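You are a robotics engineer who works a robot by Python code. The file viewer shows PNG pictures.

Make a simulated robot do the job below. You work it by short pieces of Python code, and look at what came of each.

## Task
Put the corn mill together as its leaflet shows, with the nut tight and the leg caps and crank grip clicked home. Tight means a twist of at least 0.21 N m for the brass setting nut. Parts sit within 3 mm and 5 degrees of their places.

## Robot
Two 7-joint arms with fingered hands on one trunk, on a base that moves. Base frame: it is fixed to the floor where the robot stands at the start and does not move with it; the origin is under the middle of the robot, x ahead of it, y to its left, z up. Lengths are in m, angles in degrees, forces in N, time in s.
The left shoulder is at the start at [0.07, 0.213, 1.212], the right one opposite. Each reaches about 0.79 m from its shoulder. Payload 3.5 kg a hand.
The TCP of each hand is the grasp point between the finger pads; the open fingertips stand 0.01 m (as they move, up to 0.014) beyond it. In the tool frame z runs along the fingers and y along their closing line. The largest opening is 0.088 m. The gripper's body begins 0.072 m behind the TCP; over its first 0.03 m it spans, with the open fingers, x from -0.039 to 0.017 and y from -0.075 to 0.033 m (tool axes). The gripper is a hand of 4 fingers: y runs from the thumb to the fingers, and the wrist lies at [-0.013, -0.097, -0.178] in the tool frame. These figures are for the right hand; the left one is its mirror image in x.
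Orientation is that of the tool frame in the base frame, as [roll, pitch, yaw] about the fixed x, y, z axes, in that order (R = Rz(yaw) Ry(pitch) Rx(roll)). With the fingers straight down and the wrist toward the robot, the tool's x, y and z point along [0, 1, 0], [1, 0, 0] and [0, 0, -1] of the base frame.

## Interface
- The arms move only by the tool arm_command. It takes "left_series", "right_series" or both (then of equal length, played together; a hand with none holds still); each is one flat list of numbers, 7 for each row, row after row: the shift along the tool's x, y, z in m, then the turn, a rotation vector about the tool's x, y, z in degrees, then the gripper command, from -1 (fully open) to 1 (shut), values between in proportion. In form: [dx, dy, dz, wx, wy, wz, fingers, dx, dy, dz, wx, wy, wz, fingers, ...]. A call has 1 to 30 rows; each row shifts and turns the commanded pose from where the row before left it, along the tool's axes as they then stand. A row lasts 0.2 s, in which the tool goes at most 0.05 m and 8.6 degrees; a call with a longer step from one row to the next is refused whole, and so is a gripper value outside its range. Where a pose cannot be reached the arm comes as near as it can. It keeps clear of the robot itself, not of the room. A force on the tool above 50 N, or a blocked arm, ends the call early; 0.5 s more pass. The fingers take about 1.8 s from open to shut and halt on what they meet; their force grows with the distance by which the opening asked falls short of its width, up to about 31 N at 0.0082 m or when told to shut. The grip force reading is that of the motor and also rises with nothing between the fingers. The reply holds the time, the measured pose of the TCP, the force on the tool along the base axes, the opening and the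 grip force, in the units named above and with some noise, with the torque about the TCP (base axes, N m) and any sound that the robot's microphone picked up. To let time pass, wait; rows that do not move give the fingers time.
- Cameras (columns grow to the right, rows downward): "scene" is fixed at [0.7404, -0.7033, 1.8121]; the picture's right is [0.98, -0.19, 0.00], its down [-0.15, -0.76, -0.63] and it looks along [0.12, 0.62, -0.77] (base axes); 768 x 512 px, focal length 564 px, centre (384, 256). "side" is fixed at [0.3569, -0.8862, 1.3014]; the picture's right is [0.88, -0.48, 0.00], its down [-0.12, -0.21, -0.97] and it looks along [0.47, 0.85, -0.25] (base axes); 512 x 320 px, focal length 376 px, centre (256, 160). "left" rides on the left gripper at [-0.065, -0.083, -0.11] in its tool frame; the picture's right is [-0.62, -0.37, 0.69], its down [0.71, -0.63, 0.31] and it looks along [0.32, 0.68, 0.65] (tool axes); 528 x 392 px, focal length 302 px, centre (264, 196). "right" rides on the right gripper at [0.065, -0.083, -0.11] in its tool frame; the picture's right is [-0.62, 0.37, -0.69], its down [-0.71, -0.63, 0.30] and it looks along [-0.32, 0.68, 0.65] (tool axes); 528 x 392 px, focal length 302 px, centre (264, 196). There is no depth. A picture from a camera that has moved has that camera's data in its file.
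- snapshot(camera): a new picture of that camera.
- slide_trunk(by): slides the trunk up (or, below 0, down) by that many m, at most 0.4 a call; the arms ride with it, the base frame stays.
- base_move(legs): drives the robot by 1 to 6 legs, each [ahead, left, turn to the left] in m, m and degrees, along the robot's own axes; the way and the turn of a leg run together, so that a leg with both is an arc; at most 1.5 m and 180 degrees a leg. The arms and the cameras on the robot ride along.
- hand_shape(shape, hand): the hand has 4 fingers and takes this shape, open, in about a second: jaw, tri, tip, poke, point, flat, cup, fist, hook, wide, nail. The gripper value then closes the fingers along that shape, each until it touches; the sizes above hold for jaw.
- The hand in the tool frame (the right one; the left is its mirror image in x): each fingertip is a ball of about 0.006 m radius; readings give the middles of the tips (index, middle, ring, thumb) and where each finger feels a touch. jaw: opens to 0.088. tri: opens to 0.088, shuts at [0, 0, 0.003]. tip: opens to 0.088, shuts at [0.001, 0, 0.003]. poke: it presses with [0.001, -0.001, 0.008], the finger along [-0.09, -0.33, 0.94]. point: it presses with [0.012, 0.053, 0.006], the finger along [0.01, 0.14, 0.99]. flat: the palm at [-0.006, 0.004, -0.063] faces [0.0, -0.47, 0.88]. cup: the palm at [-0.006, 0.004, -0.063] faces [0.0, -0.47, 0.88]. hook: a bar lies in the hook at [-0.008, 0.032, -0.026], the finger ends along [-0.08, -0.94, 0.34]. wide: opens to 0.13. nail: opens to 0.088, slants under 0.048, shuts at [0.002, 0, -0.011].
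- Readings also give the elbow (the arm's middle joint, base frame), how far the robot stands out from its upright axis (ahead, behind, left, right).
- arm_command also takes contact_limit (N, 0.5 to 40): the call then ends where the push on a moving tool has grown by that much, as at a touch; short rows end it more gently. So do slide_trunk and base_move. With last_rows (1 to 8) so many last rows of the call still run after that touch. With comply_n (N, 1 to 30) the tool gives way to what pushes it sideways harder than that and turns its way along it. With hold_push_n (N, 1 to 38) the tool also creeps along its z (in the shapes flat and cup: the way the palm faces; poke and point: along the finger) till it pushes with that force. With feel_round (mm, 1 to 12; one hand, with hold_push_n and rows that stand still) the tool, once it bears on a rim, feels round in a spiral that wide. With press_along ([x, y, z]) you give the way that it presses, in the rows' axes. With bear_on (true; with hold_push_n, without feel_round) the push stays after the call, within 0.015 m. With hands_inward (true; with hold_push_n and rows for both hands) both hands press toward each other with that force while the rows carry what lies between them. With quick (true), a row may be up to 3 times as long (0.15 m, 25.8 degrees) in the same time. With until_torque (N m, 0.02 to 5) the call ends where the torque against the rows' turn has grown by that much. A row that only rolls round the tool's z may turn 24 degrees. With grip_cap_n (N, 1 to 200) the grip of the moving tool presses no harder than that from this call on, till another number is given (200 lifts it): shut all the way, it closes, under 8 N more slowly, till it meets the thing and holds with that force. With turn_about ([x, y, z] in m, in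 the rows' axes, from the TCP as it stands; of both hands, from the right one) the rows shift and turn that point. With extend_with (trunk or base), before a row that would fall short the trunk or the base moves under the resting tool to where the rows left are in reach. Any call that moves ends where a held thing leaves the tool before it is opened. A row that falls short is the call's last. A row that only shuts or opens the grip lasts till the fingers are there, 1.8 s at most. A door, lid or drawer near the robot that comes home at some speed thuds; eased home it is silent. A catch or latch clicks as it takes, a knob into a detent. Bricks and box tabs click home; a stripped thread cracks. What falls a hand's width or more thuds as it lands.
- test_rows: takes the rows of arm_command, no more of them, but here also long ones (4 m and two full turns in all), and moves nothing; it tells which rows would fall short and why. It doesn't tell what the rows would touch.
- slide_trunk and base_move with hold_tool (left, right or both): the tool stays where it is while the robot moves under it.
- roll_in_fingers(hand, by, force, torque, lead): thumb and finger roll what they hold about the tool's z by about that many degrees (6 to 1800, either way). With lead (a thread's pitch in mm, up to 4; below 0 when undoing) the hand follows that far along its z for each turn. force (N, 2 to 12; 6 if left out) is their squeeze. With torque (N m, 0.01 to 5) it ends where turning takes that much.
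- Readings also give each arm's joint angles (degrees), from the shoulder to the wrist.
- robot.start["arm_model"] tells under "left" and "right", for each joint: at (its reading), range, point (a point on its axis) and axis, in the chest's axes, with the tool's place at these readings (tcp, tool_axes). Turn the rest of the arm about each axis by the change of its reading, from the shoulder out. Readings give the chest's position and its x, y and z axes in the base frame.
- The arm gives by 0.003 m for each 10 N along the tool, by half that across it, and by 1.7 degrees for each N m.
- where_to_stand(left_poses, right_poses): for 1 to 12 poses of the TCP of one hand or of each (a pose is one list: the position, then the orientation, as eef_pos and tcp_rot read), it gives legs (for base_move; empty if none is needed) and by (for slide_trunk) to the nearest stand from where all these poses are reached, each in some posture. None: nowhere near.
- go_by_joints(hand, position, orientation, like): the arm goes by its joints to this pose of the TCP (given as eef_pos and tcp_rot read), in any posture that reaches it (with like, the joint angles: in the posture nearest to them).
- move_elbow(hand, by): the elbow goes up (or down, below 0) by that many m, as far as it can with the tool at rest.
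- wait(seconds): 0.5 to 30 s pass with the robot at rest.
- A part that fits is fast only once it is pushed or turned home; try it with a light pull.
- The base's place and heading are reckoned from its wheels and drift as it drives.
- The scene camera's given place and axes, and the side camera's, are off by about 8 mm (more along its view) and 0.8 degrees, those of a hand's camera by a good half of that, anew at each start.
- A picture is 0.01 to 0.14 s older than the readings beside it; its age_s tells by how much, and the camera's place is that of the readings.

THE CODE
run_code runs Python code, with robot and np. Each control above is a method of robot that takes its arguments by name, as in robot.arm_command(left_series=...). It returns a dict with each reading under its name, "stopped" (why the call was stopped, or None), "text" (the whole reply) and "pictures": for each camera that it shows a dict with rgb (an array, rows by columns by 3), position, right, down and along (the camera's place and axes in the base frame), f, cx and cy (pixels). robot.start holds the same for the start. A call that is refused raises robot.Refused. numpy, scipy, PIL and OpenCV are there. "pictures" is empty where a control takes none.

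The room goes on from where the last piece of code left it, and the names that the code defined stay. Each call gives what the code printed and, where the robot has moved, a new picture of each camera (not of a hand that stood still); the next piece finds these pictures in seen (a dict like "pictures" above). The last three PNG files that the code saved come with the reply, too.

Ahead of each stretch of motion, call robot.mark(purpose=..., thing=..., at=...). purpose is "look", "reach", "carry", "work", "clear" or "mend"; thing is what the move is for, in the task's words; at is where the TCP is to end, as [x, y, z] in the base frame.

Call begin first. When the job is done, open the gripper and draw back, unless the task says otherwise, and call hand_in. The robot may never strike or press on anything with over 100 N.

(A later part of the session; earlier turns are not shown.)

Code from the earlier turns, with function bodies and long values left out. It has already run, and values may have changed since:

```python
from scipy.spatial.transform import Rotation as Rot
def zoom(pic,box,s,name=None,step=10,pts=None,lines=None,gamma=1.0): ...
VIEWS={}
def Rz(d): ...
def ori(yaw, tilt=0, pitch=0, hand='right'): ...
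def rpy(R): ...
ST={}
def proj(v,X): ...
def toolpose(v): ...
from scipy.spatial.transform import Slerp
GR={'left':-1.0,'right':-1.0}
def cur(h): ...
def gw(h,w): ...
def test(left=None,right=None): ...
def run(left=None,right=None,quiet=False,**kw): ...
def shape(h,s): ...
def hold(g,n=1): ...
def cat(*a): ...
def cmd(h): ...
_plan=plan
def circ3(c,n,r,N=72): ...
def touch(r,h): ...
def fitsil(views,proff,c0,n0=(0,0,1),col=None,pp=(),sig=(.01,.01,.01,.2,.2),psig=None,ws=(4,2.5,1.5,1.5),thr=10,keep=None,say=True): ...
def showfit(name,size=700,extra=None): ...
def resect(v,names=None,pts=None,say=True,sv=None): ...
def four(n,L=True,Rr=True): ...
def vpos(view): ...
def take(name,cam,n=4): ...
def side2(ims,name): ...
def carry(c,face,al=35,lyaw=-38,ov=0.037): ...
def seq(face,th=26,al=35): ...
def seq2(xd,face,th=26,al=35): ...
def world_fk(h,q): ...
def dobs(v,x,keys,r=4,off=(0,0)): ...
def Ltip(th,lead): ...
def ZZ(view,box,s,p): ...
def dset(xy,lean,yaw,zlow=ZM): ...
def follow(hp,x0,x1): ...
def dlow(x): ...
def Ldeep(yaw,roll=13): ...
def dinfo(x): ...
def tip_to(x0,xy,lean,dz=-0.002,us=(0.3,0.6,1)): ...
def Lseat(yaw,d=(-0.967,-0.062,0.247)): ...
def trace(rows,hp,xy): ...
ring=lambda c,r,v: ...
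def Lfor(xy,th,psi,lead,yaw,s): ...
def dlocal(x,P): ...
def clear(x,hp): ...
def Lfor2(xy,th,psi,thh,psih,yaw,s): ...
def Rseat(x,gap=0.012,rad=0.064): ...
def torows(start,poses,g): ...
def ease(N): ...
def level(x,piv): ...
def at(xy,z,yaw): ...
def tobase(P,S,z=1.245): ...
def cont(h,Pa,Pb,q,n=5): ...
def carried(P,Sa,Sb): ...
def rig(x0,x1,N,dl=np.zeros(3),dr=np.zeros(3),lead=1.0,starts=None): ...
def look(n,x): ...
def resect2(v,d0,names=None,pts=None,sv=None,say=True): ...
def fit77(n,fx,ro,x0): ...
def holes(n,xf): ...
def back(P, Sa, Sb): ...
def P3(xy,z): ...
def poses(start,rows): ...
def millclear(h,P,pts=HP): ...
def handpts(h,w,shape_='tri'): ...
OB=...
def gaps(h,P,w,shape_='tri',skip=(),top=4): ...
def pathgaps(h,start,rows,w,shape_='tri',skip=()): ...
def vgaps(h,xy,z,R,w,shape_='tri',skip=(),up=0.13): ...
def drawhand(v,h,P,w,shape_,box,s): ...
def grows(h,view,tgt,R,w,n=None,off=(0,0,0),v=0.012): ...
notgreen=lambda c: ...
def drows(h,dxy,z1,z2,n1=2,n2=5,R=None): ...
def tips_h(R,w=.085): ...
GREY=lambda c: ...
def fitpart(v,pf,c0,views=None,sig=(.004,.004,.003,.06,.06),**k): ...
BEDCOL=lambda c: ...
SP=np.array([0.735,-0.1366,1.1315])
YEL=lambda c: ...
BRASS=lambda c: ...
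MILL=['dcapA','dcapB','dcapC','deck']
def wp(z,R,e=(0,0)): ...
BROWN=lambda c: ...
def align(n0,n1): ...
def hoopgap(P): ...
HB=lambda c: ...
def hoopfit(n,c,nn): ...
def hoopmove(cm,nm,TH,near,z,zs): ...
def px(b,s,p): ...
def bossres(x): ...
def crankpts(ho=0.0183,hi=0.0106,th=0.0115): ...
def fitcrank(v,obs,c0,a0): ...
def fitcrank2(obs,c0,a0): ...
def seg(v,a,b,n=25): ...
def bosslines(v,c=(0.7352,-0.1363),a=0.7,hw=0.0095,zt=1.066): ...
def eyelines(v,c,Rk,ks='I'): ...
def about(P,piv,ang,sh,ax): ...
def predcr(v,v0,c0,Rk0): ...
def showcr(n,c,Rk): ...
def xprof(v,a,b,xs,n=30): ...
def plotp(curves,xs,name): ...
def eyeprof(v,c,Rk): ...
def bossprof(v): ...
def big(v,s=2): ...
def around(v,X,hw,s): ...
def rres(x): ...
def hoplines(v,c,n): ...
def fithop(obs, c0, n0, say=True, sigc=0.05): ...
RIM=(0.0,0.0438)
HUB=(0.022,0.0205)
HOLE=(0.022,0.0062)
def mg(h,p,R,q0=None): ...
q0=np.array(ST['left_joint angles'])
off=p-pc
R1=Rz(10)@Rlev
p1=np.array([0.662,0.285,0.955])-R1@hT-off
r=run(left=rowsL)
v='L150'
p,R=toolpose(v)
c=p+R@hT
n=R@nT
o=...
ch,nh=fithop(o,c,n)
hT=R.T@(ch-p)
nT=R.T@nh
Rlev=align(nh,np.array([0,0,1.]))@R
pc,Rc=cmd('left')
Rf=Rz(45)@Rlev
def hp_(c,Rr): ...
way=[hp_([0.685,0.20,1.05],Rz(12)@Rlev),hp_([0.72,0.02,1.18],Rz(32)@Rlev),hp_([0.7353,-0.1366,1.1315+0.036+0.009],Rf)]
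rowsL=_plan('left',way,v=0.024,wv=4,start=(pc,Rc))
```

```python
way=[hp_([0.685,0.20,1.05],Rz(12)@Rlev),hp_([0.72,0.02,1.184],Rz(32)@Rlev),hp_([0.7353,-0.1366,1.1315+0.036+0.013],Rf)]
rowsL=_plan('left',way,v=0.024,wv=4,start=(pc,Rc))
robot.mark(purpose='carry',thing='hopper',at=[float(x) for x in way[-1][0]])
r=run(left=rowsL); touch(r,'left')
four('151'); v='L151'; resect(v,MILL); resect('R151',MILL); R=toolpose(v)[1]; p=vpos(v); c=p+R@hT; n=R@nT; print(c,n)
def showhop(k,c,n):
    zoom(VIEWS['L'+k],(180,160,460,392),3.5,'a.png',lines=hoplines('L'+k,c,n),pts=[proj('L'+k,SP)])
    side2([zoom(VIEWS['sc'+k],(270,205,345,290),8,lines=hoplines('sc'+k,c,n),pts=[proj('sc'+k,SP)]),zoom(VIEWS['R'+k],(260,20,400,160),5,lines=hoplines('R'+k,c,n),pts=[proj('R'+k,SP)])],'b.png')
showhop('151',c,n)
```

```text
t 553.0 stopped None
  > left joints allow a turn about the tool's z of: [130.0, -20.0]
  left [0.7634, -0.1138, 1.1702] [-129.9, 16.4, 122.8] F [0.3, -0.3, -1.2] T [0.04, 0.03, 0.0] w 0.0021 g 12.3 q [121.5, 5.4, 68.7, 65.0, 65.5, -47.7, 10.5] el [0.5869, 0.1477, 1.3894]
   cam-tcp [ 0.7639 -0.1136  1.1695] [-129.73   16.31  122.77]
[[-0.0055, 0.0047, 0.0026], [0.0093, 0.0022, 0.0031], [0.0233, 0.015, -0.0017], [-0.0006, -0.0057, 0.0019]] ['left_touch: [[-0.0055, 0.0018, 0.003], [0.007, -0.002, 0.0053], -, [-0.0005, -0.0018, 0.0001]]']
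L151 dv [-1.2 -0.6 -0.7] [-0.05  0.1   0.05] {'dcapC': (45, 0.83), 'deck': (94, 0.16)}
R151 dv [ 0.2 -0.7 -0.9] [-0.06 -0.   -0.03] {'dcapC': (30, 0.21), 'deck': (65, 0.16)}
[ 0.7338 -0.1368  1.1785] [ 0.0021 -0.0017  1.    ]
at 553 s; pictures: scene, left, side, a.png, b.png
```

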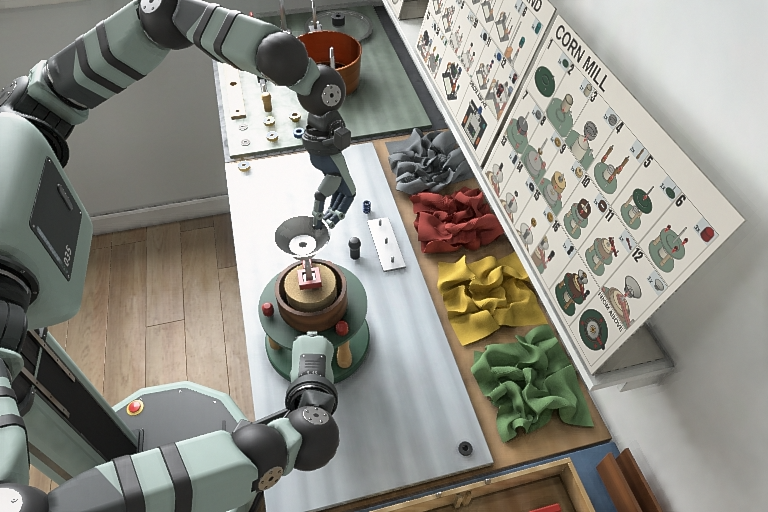

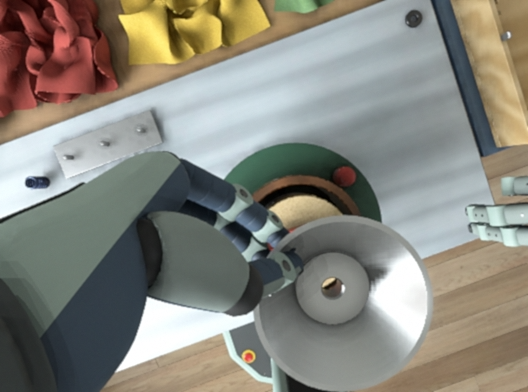

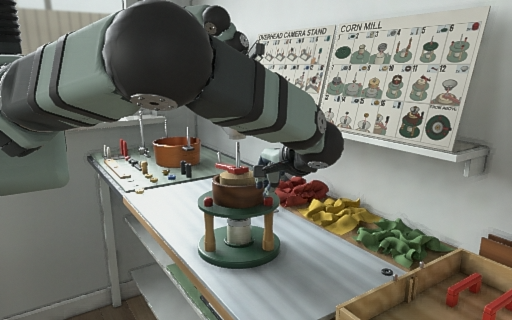

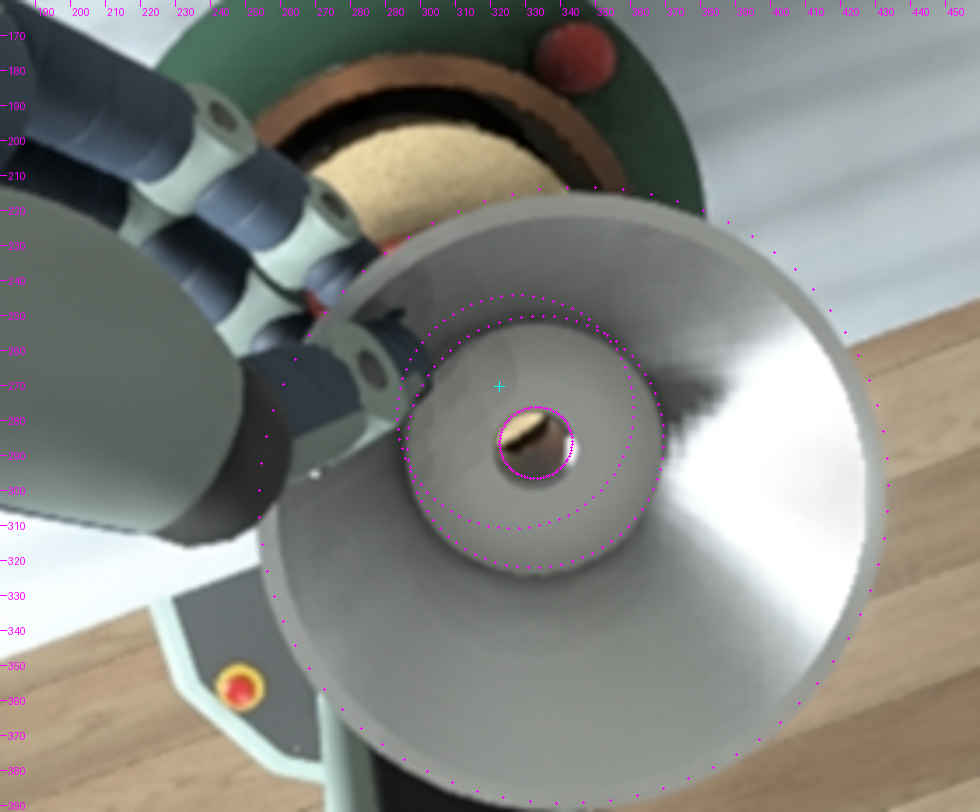

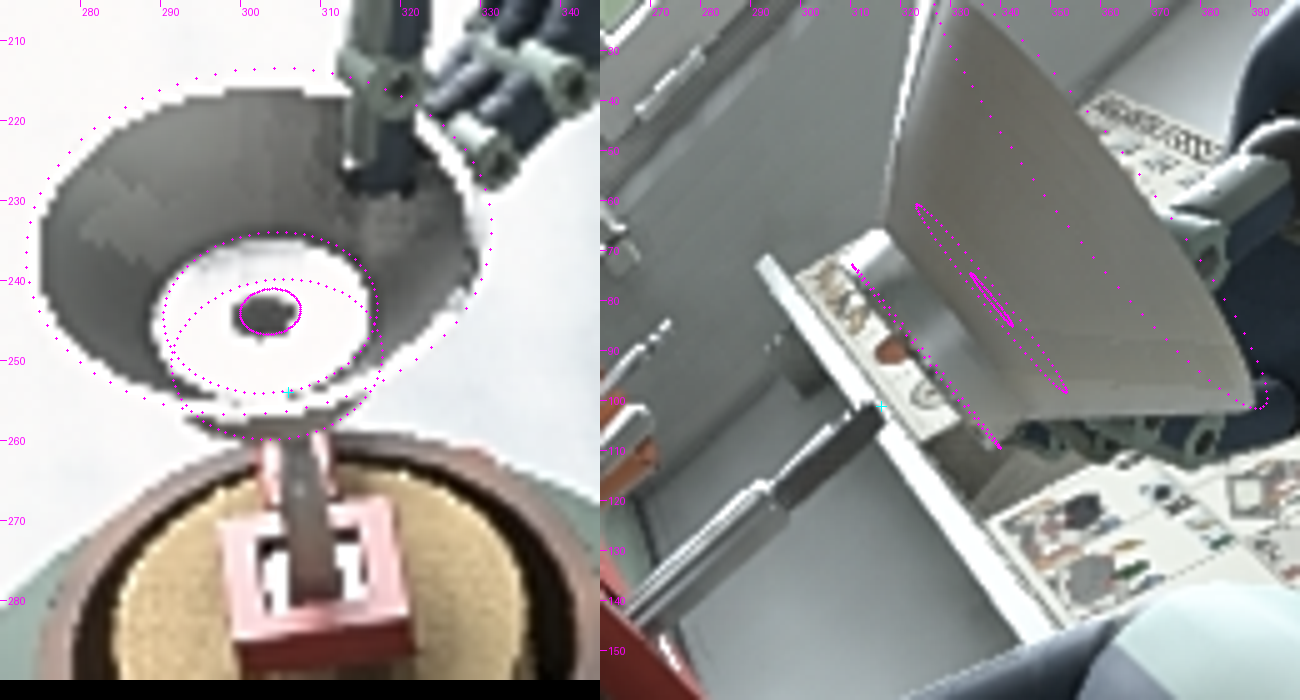

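```python
FOOT=(0.036,0.0205)
o=[('L151',RIM,[px((180,160),3.5,p) for p in [(580,193),(730,226),(842,330),(887,490),(852,645),(740,762),(560,809),(380,752),(280,620),(257,525),(420,238)]]),
   ('L151',HUB,[px((180,160),3.5,p) for p in [(536,323),(628,362),(662,446),(626,535),(536,573),(444,535),(408,455)]]),
   ('L151',HOLE,[px((180,160),3.5,p) for p in [(537,408),(578,448),(537,489),(496,448)]]),
   ('sc151',HUB,[px((270,205),8,p) for p in [(265,239),(370,305),(152,322),(185,265),(340,258)]]),
   ('sc151',HOLE,[px((270,205),8,p) for p in [(264,293),(300,314),(264,339),(228,318)]])]
ch,nh=fithop(o,c,n); print('foot',ch-0.036*nh,'hole top',ch-0.022*nh)
side2([zoom(VIEWS['R151'],(295,55,365,125),10,lines=hoplines('R151',ch,nh)+[proj('R151',circ3(SP,[0,0,1],0.004,24)),proj('R151',circ3(SP-[0,0,0.025],[0,0,1],0.0049,24))]),zoom(VIEWS['sc151'],(285,230,325,270),17,lines=hoplines('sc151',ch,nh))],'a.png')
zoom(VIEWS['sd151'],(215,110,265,160),14,'b.png',lines=hoplines('sd151',ch,nh)+[proj('sd151',circ3(SP,[0,0,1],0.004,24))])
```

```text
rim [ 0.733  -0.1365  1.1783] n [0.0141 0.004  0.9999] tilt 0.8408930069314288 dir 15.867267796833401 [ 0.1 -2.1 -1.3  1.  -1.2 -0.8  0.7 -1.5 -0.4 -1.5  1.3  0.4  1.4  1.5  0.7  0.8  0.9 -0.2 -1.7 -1.5 -1.  -1.1  1.3  0.4 -1.4  0.1  1.   1.1 -0.8 -0.6 -1.2
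 -0.   0.  -0. ]
foot [ 0.7325 -0.1366  1.1423] hole top [ 0.7327 -0.1366  1.1563]
at 553 s; pictures: a.png, b.png
```

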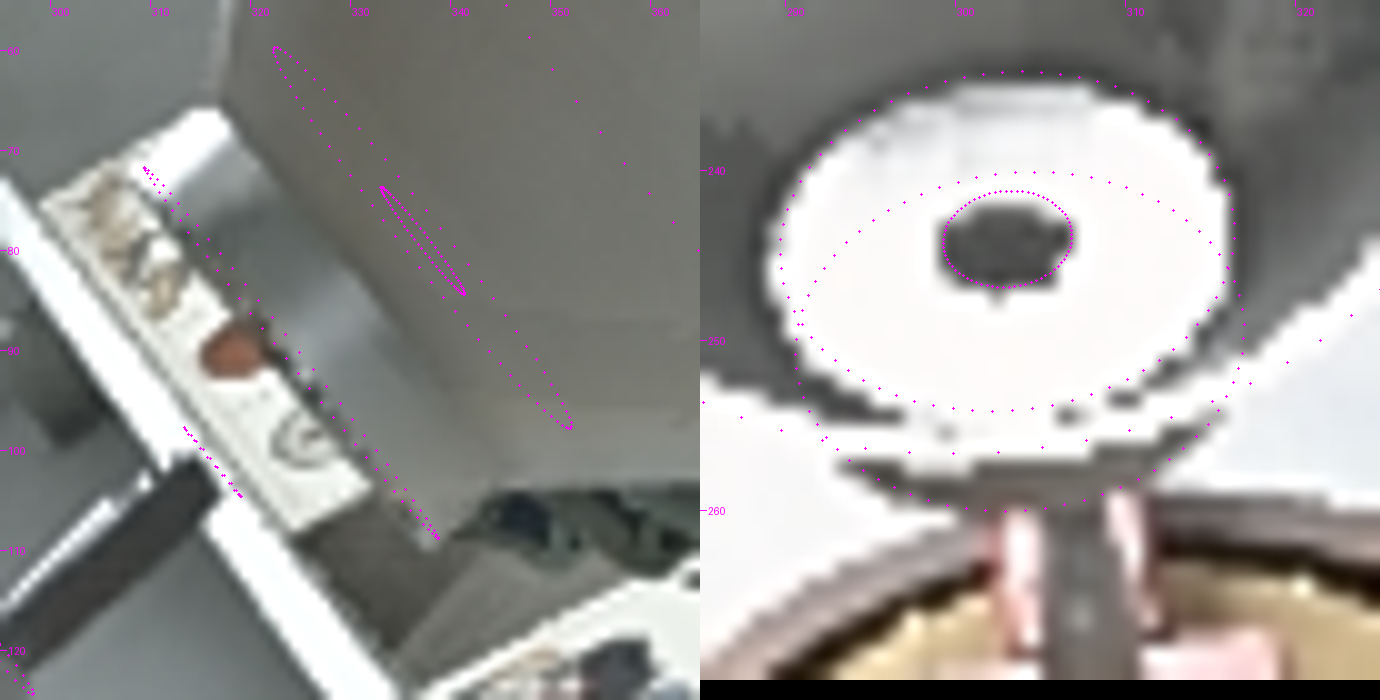

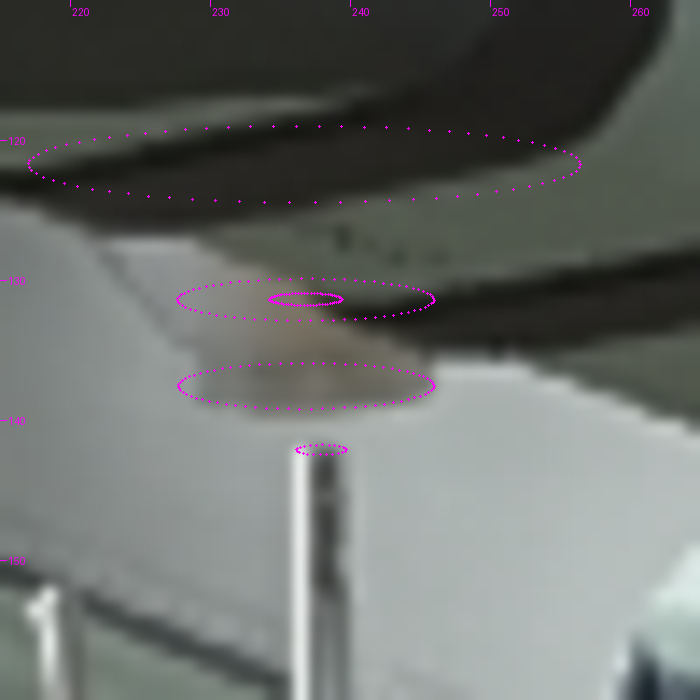

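```python
R=toolpose('L151')[1]; p=vpos('L151'); hT=R.T@(ch-p); nT=R.T@nh
rows=drows('left',(0.0026,0.0001),0.006,0.020,n1=2,n2=4)
robot.mark(purpose='carry',thing='hopper',at=[0.766,-0.114,1.093])
r=run(left=rows,contact_limit=2.5)
four('152'); v='L152'; resect(v,MILL); resect('R152',MILL); R=toolpose(v)[1]; p=vpos(v); c=p+R@hT; n=R@nT; print(c,n)
showhop('152',c,n)
```

```text
t 554.6 stopped None
  > left joints allow a turn about the tool's z of: [130.0, -20.0]
  left [0.7672, -0.1132, 1.1494] [-129.8, 16.3, 122.6] F [0.3, 0.7, -1.4] T [0.01, -0.06, -0.05] w 0.0 g 11.6 q [119.1, 5.7, 68.5, 65.7, 63.9, -45.5, 10.8] el [0.5901, 0.1512, 1.3807]
   cam-tcp [ 0.7664 -0.1128  1.1484] [-129.77   16.23  122.74]
L152 dv [-0.4 -1.2 -0.5] [-0.1   0.04  0.08] {'dcapC': (51, 0.68), 'deck': (96, 0.17)}
R152 dv [ 0.1 -0.6 -0.8] [-0.06  0.   -0.02] {'dcapC': (31, 0.26), 'deck': (64, 0.13)}
[ 0.7362 -0.1362  1.1574] [0.0143 0.0025 0.9999]
at 555 s; pictures: scene, left, side, a.png, b.png
```

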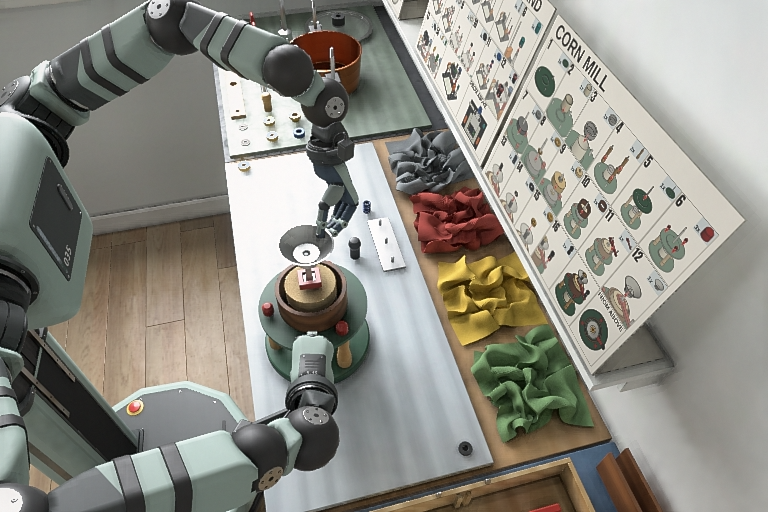

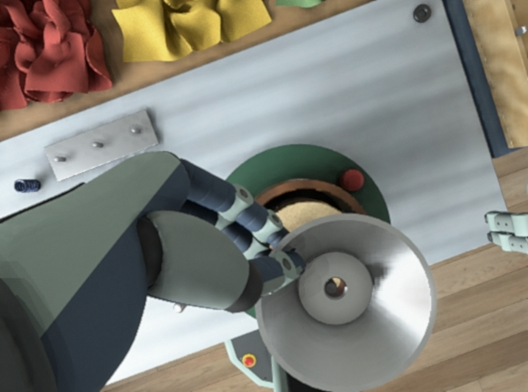

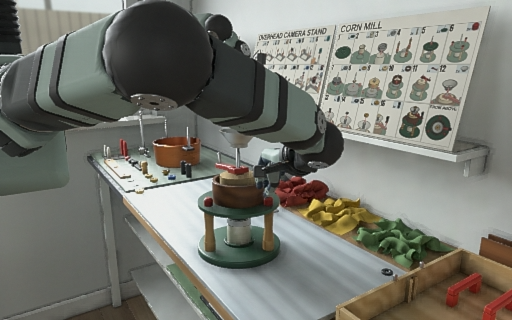

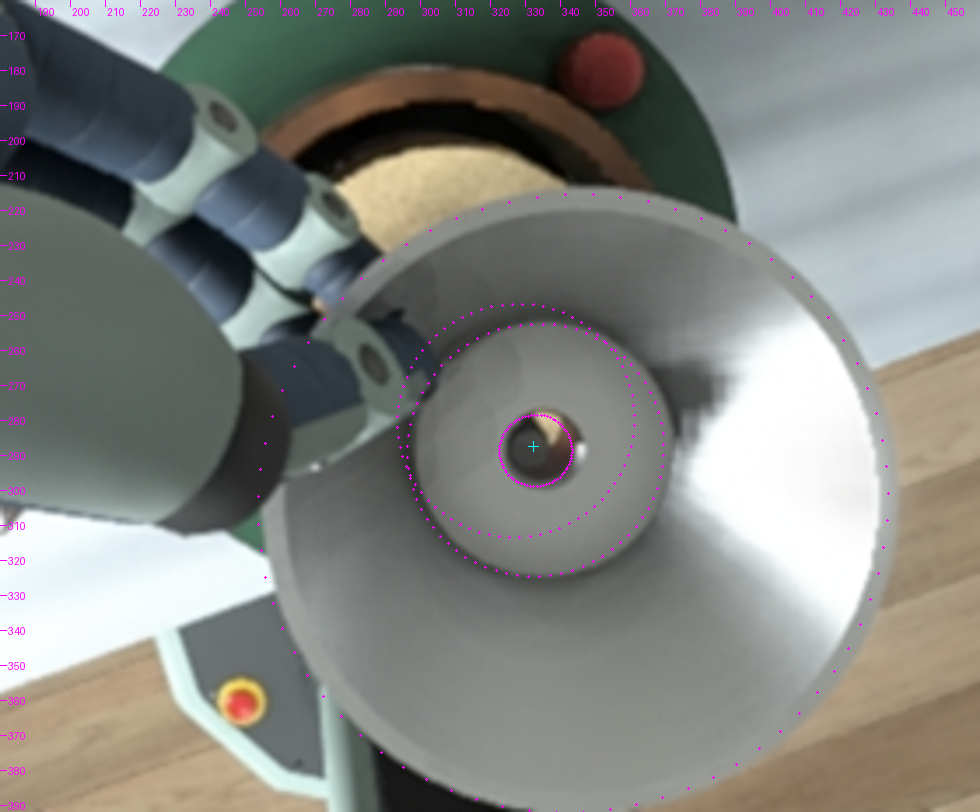

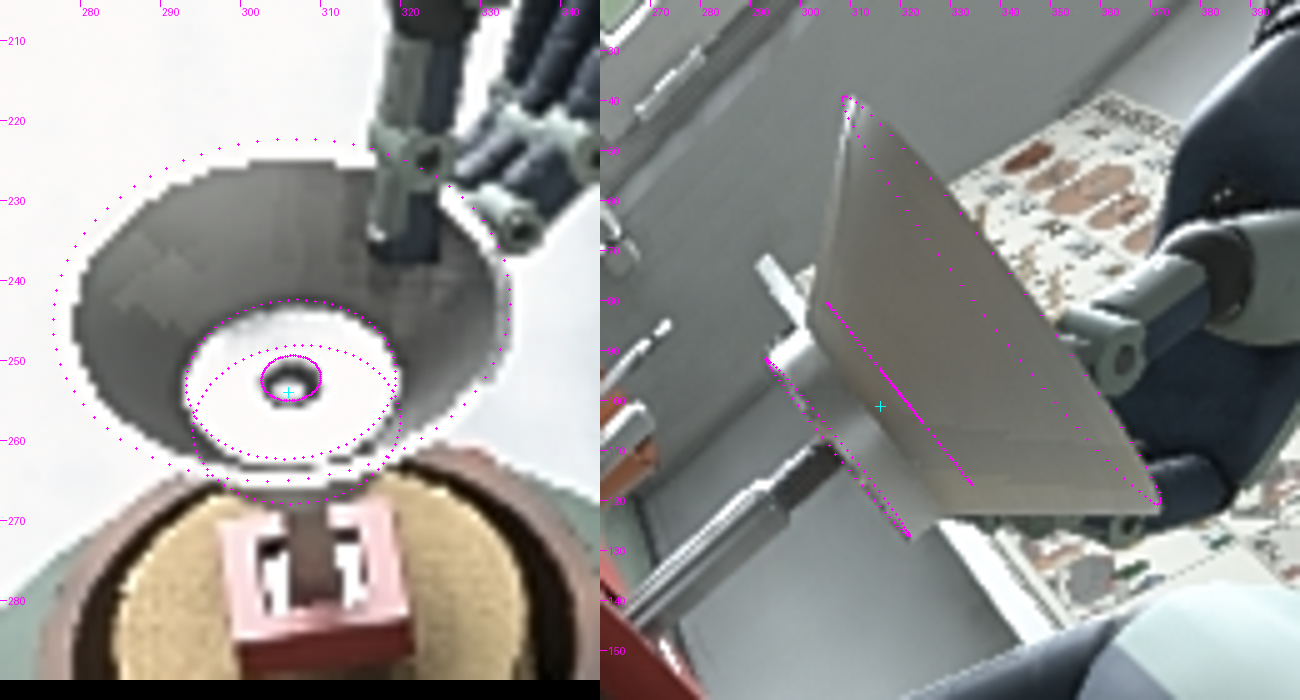

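```python
print(cur('left')[0],GR)
rows=drows('left',(-0.0004,0.0),0.010,0.058,n1=2,n2=10)
robot.mark(purpose='carry',thing='hopper',at=[0.766,-0.114,1.093])
r=run(left=rows,contact_limit=3); touch(r,'left')
four('153'); v='L153'; resect(v,MILL); resect('R153',MILL); R=toolpose(v)[1]; p=vpos(v); c=p+R@hT; n=R@nT; print(c,n)
zoom(VIEWS[v],(180,160,460,392),3.5,'a.png',lines=hoplines(v,c,n),pts=[proj(v,SP)])
side2([zoom(VIEWS['sc153'],(272,230,347,305),9,lines=hoplines('sc153',c,n)),zoom(VIEWS['R153'],(215,60,355,200),5,lines=hoplines('R153',c,n))],'b.png')
```

```text
[ 0.7664 -0.1128  1.1484] {'left': 1.0, 'right': 0.7272727272727273}
t 557.8 stopped stopped in row 12 (left hand): the force on the tool changed by as much as was asked; the commanded pose now lies on the row's line, as far along as the tool got
  > left joints allow a turn about the tool's z of: [130.0, -30.0]
  > stopped in row 12 (left hand): the force on the tool changed by as much as was asked; the commanded pose now lies on the row's line, as far along as the tool got
  left [0.7658, -0.113, 1.0967] [-129.8, 16.3, 122.7] F [0.5, 0.9, 0.3] T [0.05, -0.01, -0.02] w 0.0007 g 11.8 q [113.1, 8.0, 68.6, 70.3, 59.7, -38.2, 12.8] el [0.6026, 0.1587, 1.3517]
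   cam-tcp [ 0.7662 -0.1123  1.0955] [-129.77   16.34  122.71]
[[-0.0047, 0.0044, 0.0021], [0.0085, 0.0012, 0.003], [0.0233, 0.015, -0.0017], [-0.0019, -0.005, 0.0019]] ['left_touch: [[-0.0046, 0.0002, 0.0026], [0.0072, -0.0022, 0.006], -, [-0.0008, -0.0023, 0.0013]]']
L153 dv [-1.  -0.9 -2.6] [-0.07  0.   -0.  ] {'dcapC': (77, 0.58), 'deck': (143, 0.07)}
R153 dv [ 0.4 -0.2 -0.7] [-0.04  0.02 -0.04] {'dcapC': (31, 0.19), 'deck': (63, 0.08)}
[ 0.7355 -0.1354  1.1023] [0.0133 0.0041 0.9999]
at 558 s; pictures: scene, left, side, a.png, b.png
```

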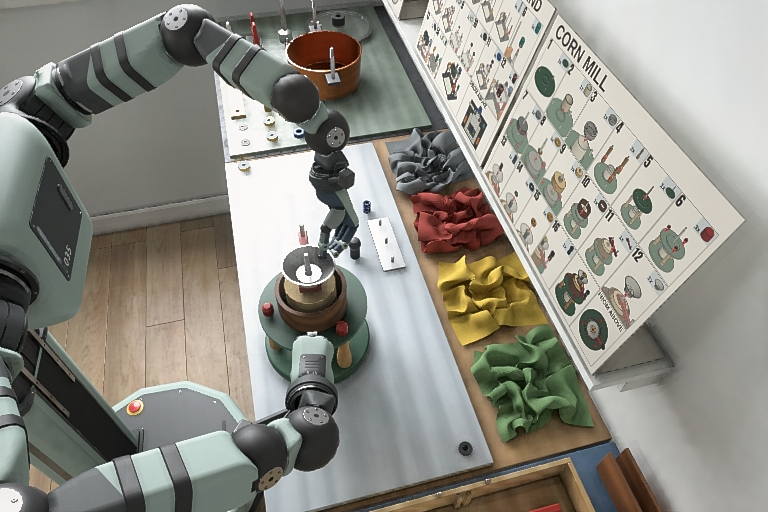

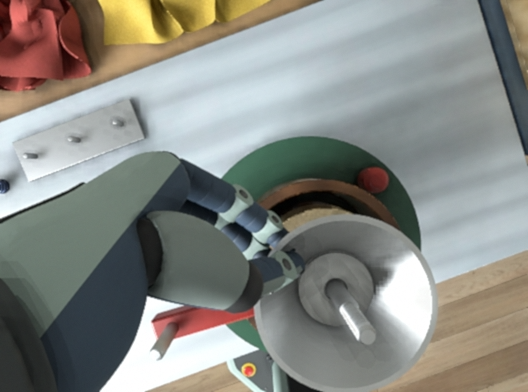

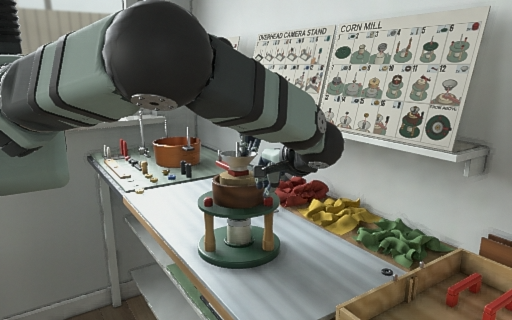

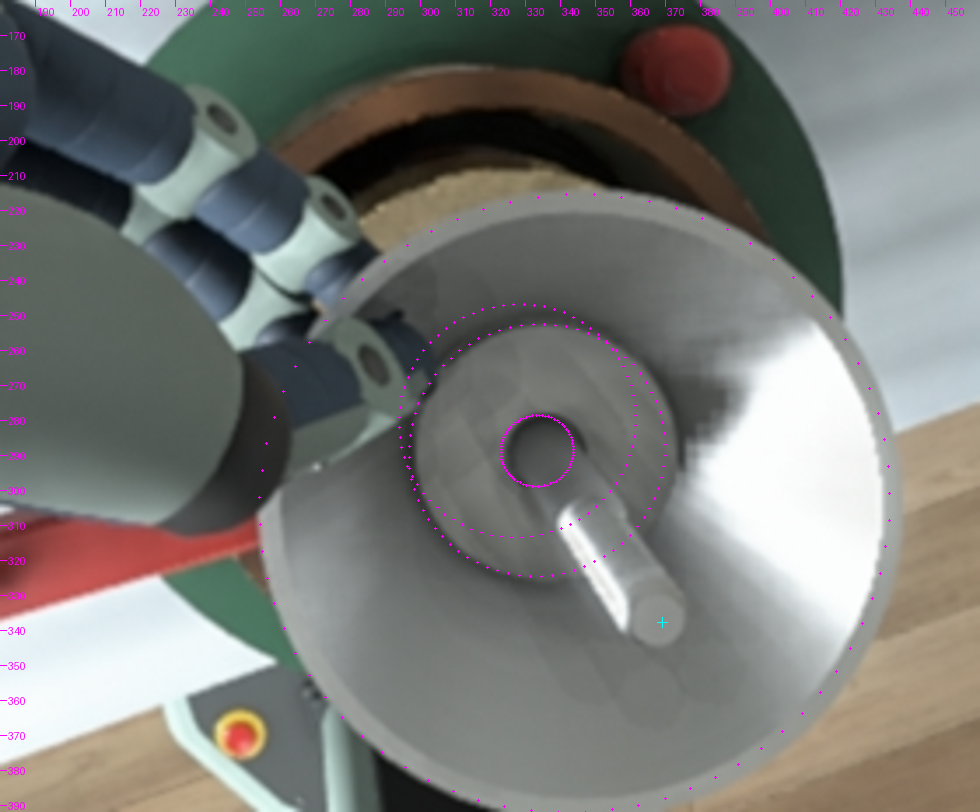

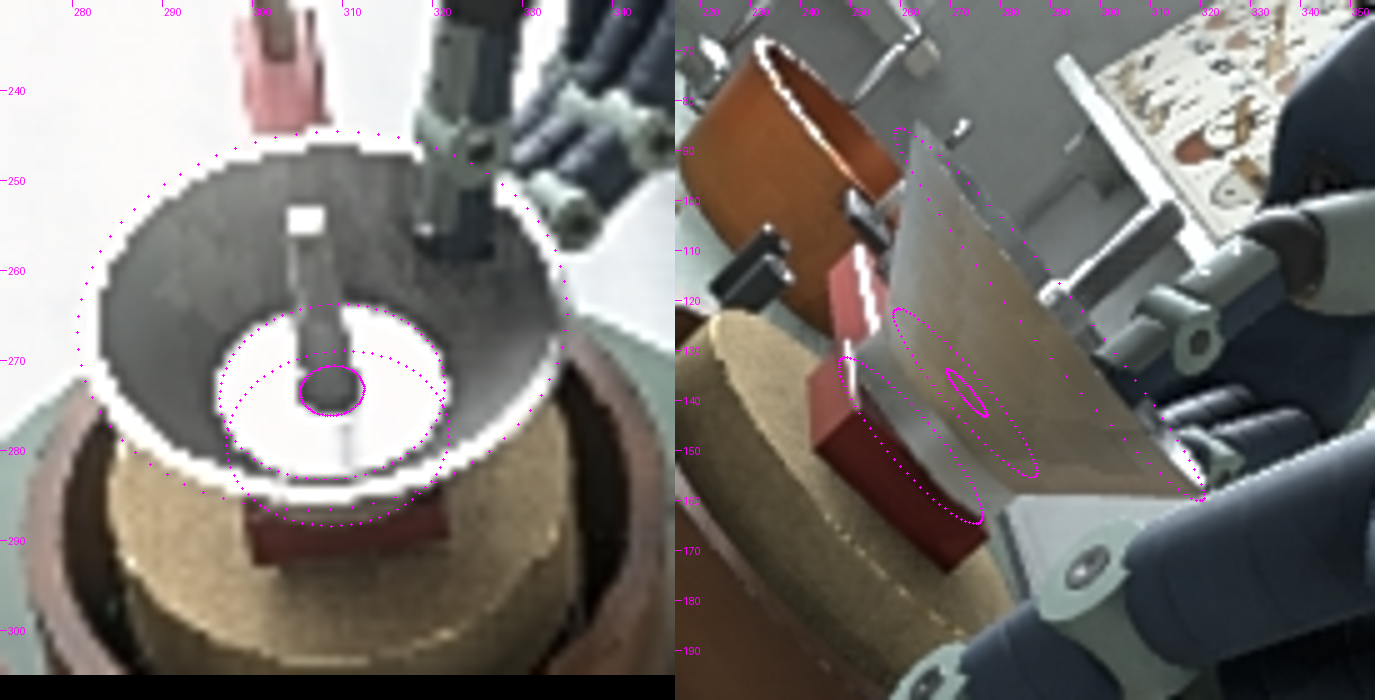

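```python
OB['hopr']=(SP[:2].copy(),0.044,1.095,1.104); OB['hopl']=(SP[:2].copy(),0.033,1.067,1.095)
pc,Rc=cmd('left'); g=gw('left',0.017); GR['left']=g
SPR=np.array([0.8899,0.1868]); RS=ori(-30,hand='left'); hovS=P3(SPR,0.899+0.04)
A=pc-0.018*Rc[:,2]; B=pc-0.045*Rc[:,2]+[0,0,0.012]
sl_=Slerp([0,1],Rot.from_matrix([Rc,RS]))
way=[(A,Rc),(B,Rc),(np.array([0.83,0.02,1.13]),sl_(0.4).as_matrix()),(np.array([0.875,0.15,1.02]),sl_(0.85).as_matrix()),(hovS,RS)]
r2=_plan('left',way,v=0.028,wv=7,start=(pc,Rc),g=gw('left',0.11),gspan=(0.3,0.95))
rowsL=cat(hold(g,2),r2); test(rowsL); print(len(rowsL),pathgaps('left',(pc,Rc),rowsL[4:] if 0 else rowsL,0.02,'jaw',skip=('hopr','hopl')))
for i,P in enumerate(poses((pc,Rc),rowsL)[:9]): print(i,P[0],round(rowsL[i,6],2),gaps('left',P,(1-rowsL[i,6])/2*0.13,'jaw',top=2))
```

```text
TEST every row is in reach
left fingertips at the last pose, as now bent (base frame): [[0.891, 0.181, 0.937], [0.895, 0.195, 0.936], [0.915, 0.2, 0.94], [0.884, 0.189, 0.937]]
20 [(15, 'run', 0), (15, 'spindle', 0), (21, 'carm1', 0), (25, 'hoop', 0), (29, 'runboss', 0)]
0 [ 0.7657 -0.1135  1.0965] 0.74 [(-5, 'hopr'), (4, 'hopl')]
1 [ 0.7657 -0.1135  1.0965] 0.74 [(-5, 'hopr'), (4, 'hopl')]
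2 [ 0.7711 -0.1078  1.102 ] 0.74 [(1, 'hopr'), (10, 'hopl')]
3 [ 0.7809 -0.0982  1.1185] 0.74 [(17, 'hopr'), (30, 'hopl')]
4 [ 0.7916 -0.0862  1.1361] 0.74 [(37, 'hopr'), (51, 'hopl')]
5 [ 0.8015 -0.066   1.1356] 0.74 [(52, 'hopr'), (61, 'cpin')]
6 [ 0.8108 -0.0401  1.1345] 0.74 [(69, 'cpin'), (72, 'hopr')]
7 [ 0.8196 -0.0122  1.1328] 0.67 [(75, 'cpin'), (88, 'carm2')]
8 [0.8279 0.0139 1.1306] 0.54 [(89, 'cpin'), (99, 'carm2')]
at 558 s; pictures: scene, side
```

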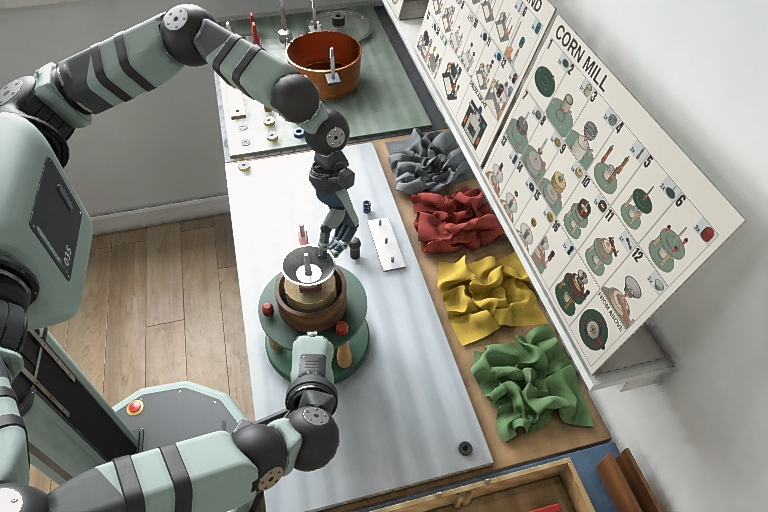

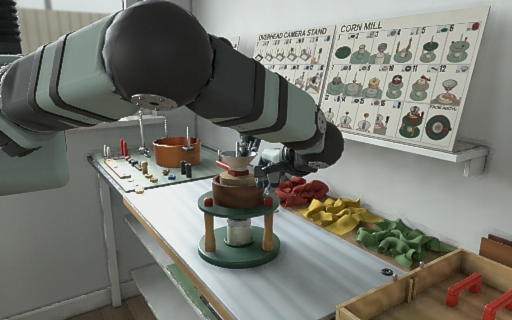

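```python
r2=_plan('left',way,v=0.028,wv=7,start=(pc,Rc),g=gw('left',0.085),gspan=(0.3,0.95))
robot.mark(purpose='clear',thing='hopper',at=[float(x) for x in B])
rowsL=cat(hold(g,2),r2)
robot.mark(purpose='reach',thing='spring',at=[float(x) for x in hovS])
r=run(left=rowsL); r=shape('left','tri')
four('154'); v='L154'; resect('R154',MILL)
SPRPF=[(0,0.008),(0.028,0.008)]
zoom(VIEWS[v],(250,170,410,330),6,'a.png',lines=[proj(v,circ3(P3(SPR,0.899),[0,0,1],0.008,36)),proj(v,circ3(P3(SPR,0.871),[0,0,1],0.008,36))])
c=P3(SP[:2]+[0.0003,0.0002],1.1025); n=np.array([0,0,1.])
side2([zoom(VIEWS['sc154'],(272,215,347,305),7.7,lines=hoplines('sc154',c,n)),zoom(VIEWS['R154'],(215,60,355,200),5,lines=hoplines('R154',c,n))],'b.png')
```

```text
t 564.0 stopped None
  > left joints allow a turn about the tool's z of: [50.0, -100.0]
  left [0.8896, 0.1855, 0.9394] [179.9, 0.1, 59.9] F [0.6, -0.3, -0.1] T [0.01, -0.01, 0.01] w 0.0881 g 0.0 q [105.7, 35.3, 36.1, 73.0, 11.8, -13.2, -66.9] el [0.5785, 0.303, 1.2927]
   cam-tcp [0.89   0.1873 0.9378] [179.97   0.16  59.84]
left tri 0.0834 [[-0.0067, 0.0492, 0.0024], [0.0076, 0.0501, 0.0029], [0.0215, -0.0059, -0.0419], [-0.0007, -0.0499, 0.0009]]
R154 dv [ 0.7 -0.5 -0.8] [-0.07 -0.02 -0.05] {'dcapB': (9, 0.39), 'dcapC': (27, 0.29), 'deck': (66, 0.14)}
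at 565 s; pictures: scene, left, side, a.png, b.png
```

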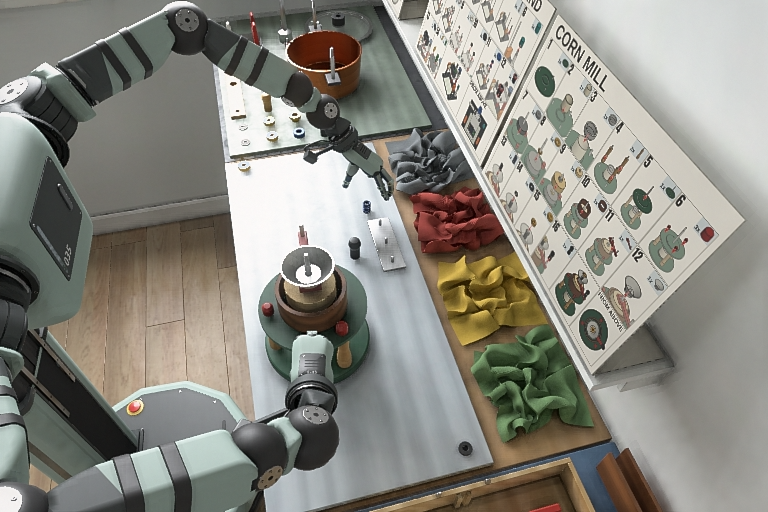

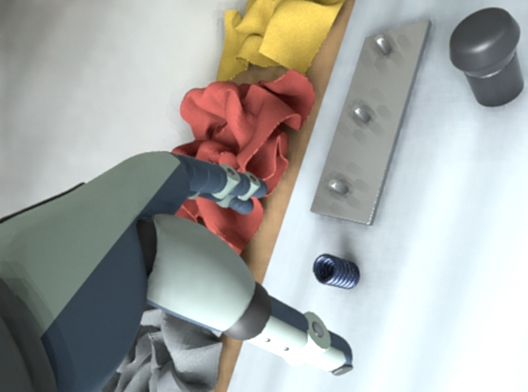

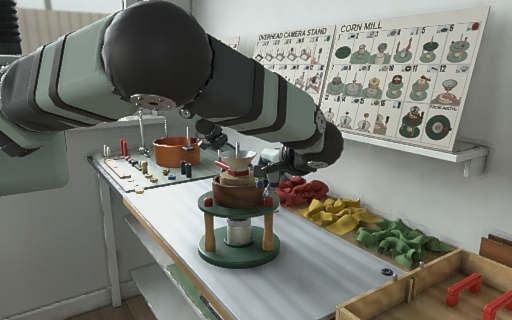

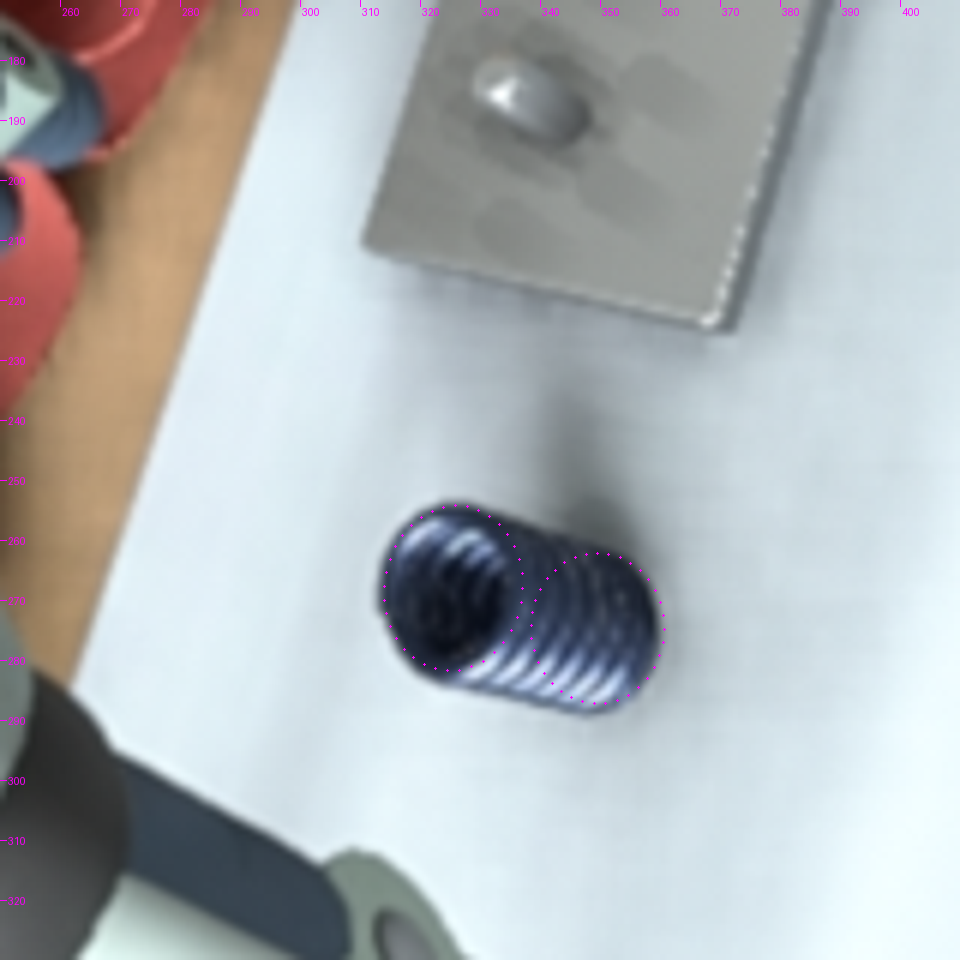

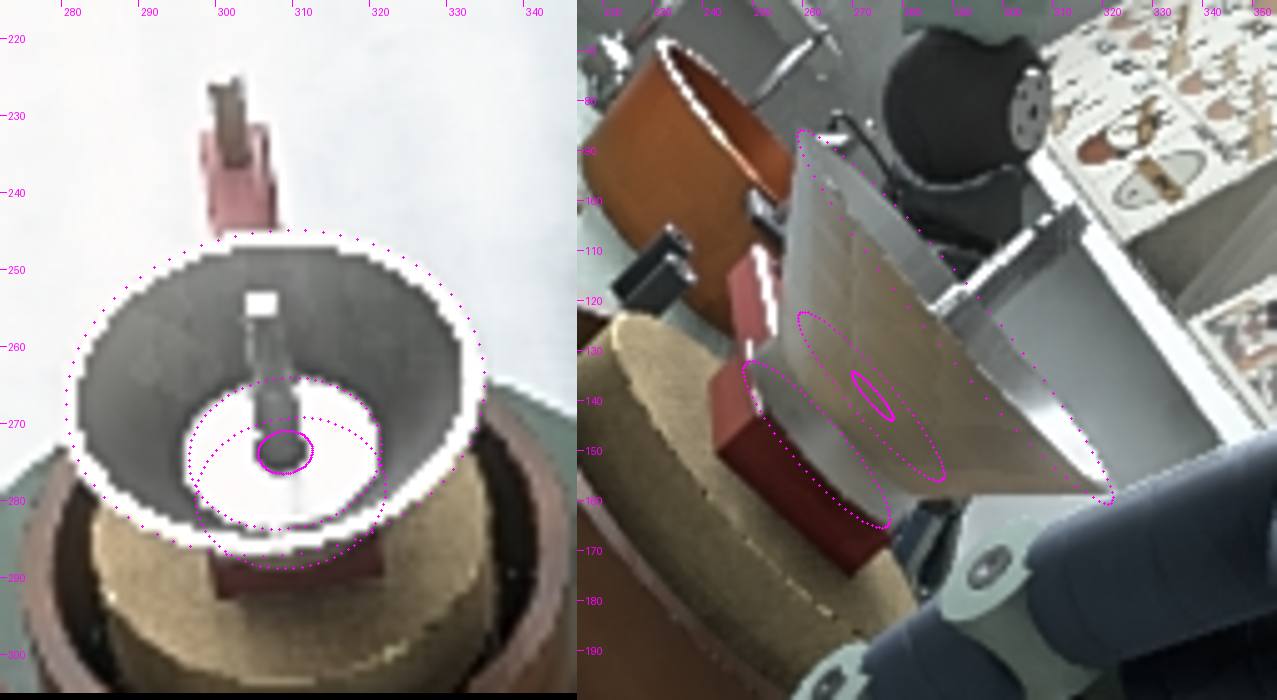

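```python
DARK=lambda c:(np.asarray(c)[...,:3].mean(-1)<150)
sp_pf=lambda q:[(0,q[0]-0.001),(0.001,q[0]),(q[1]-0.001,q[0]),(q[1],q[0]-0.001)]
cs,ns,pp=fitsil(['L154','sc154','L144','L148'],sp_pf,P3(SPR,0.871),pp=(0.0087,0.028),sig=(.003,.003,.0007,.002,.002),psig=[.002,.003],col=DARK); showfit('a.png',350)
cs,ns,pp=fitsil(['L154'],sp_pf,P3(SPR,0.871),pp=(0.0087,0.028),sig=(.003,.003,.0001,.002,.002),psig=[.002,.003],col=DARK)
zoom(VIEWS['L154'],(430,0,528,120),8,'b.png')
```

```text
c [0.8904 0.1873 0.8708] lean [-0.   -0.02] pp [0.0088 0.0283] +- [0.25 0.09 0.43 0.11 0.11]
    {'L154': (93, 0.34), 'sc154': (31, 0.28), 'L144': (32, 0.76), 'L148': (46, 0.11)}
c [0.8906 0.1875 0.871 ] lean [ 0.   -0.02] pp [0.009  0.0276] +- [0.21 0.09 0.1  0.11 0.11]
    {'L154': (95, 0.16)}
at 565 s; pictures: a.png, b.png
```

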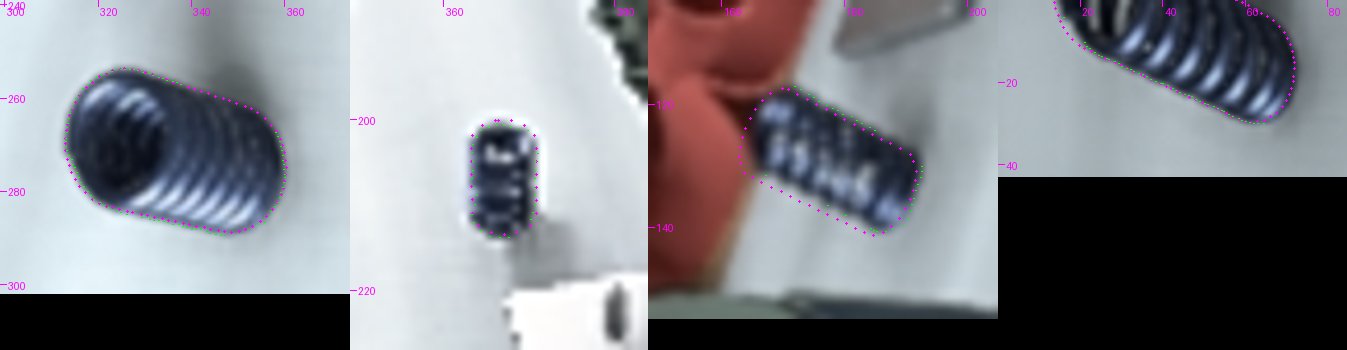

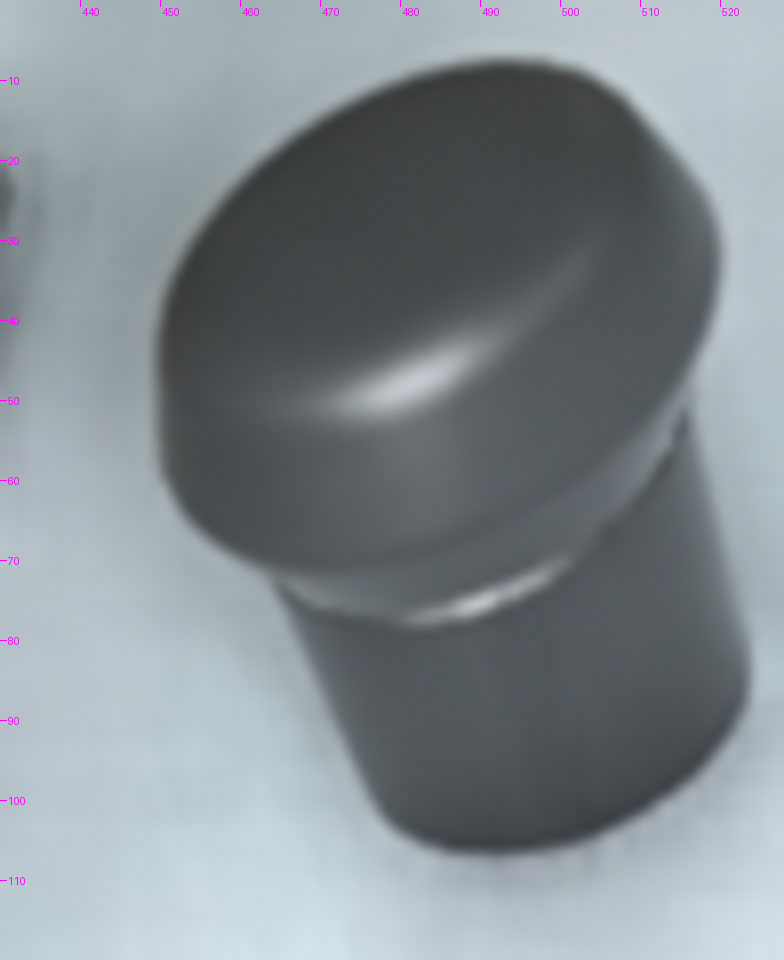

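```python
SPR=np.array([0.8905,0.1874]); OB.pop('spring',None); SPRPF=sp_pf((0.0088,0.028))
rows=grows('left','L154',P3(SPR,0.891),RS,0.034,off=(0,0,0.003),n=7)
robot.mark(purpose='reach',thing='spring',at=[0.8905,0.1874,0.894])
r=run(left=rows,contact_limit=3); print(r['left_fingertips'])
take('L155','left'); v='L155'
cs,ns=fitpart(v,SPRPF,P3(SPR,0.871),sig=(.003,.003,.0003,.003,.003),col=DARK); showfit('a.png',600)
```

```text
left err [ 0.4575  0.3156 -0.6013]
t 567.4 stopped None
  > left joints allow a turn about the tool's z of: [40.0, -90.0]
  left [0.8885, 0.1869, 0.8936] [179.9, 0.1, 59.9] F [0.1, 0.8, -0.1] T [-0.01, -0.04, 0.04] w 0.0341 g 0.1 q [98.4, 33.3, 36.0, 68.0, 7.3, -12.1, -67.2] el [0.5857, 0.2934, 1.258]
   cam-tcp [0.8889 0.1861 0.8923] [-179.85    0.16   59.82]
[[-0.0078, 0.0231, 0.0028], [0.0083, 0.0224, 0.0033], [0.0213, -0.0062, -0.0467], [-0.0004, -0.0244, 0.0032]]
c [0.8881 0.187  0.871 ] lean [ 0.   -0.04] pp [] +- [0.35 0.1  0.28 0.17 0.16]
    {'L155': (68, 0.13)}
   in tool [ 0.0004 -0.0011  0.0213] [-0.0035 -0.0022 -1.    ]
at 567 s; pictures: scene, left, side, a.png
```

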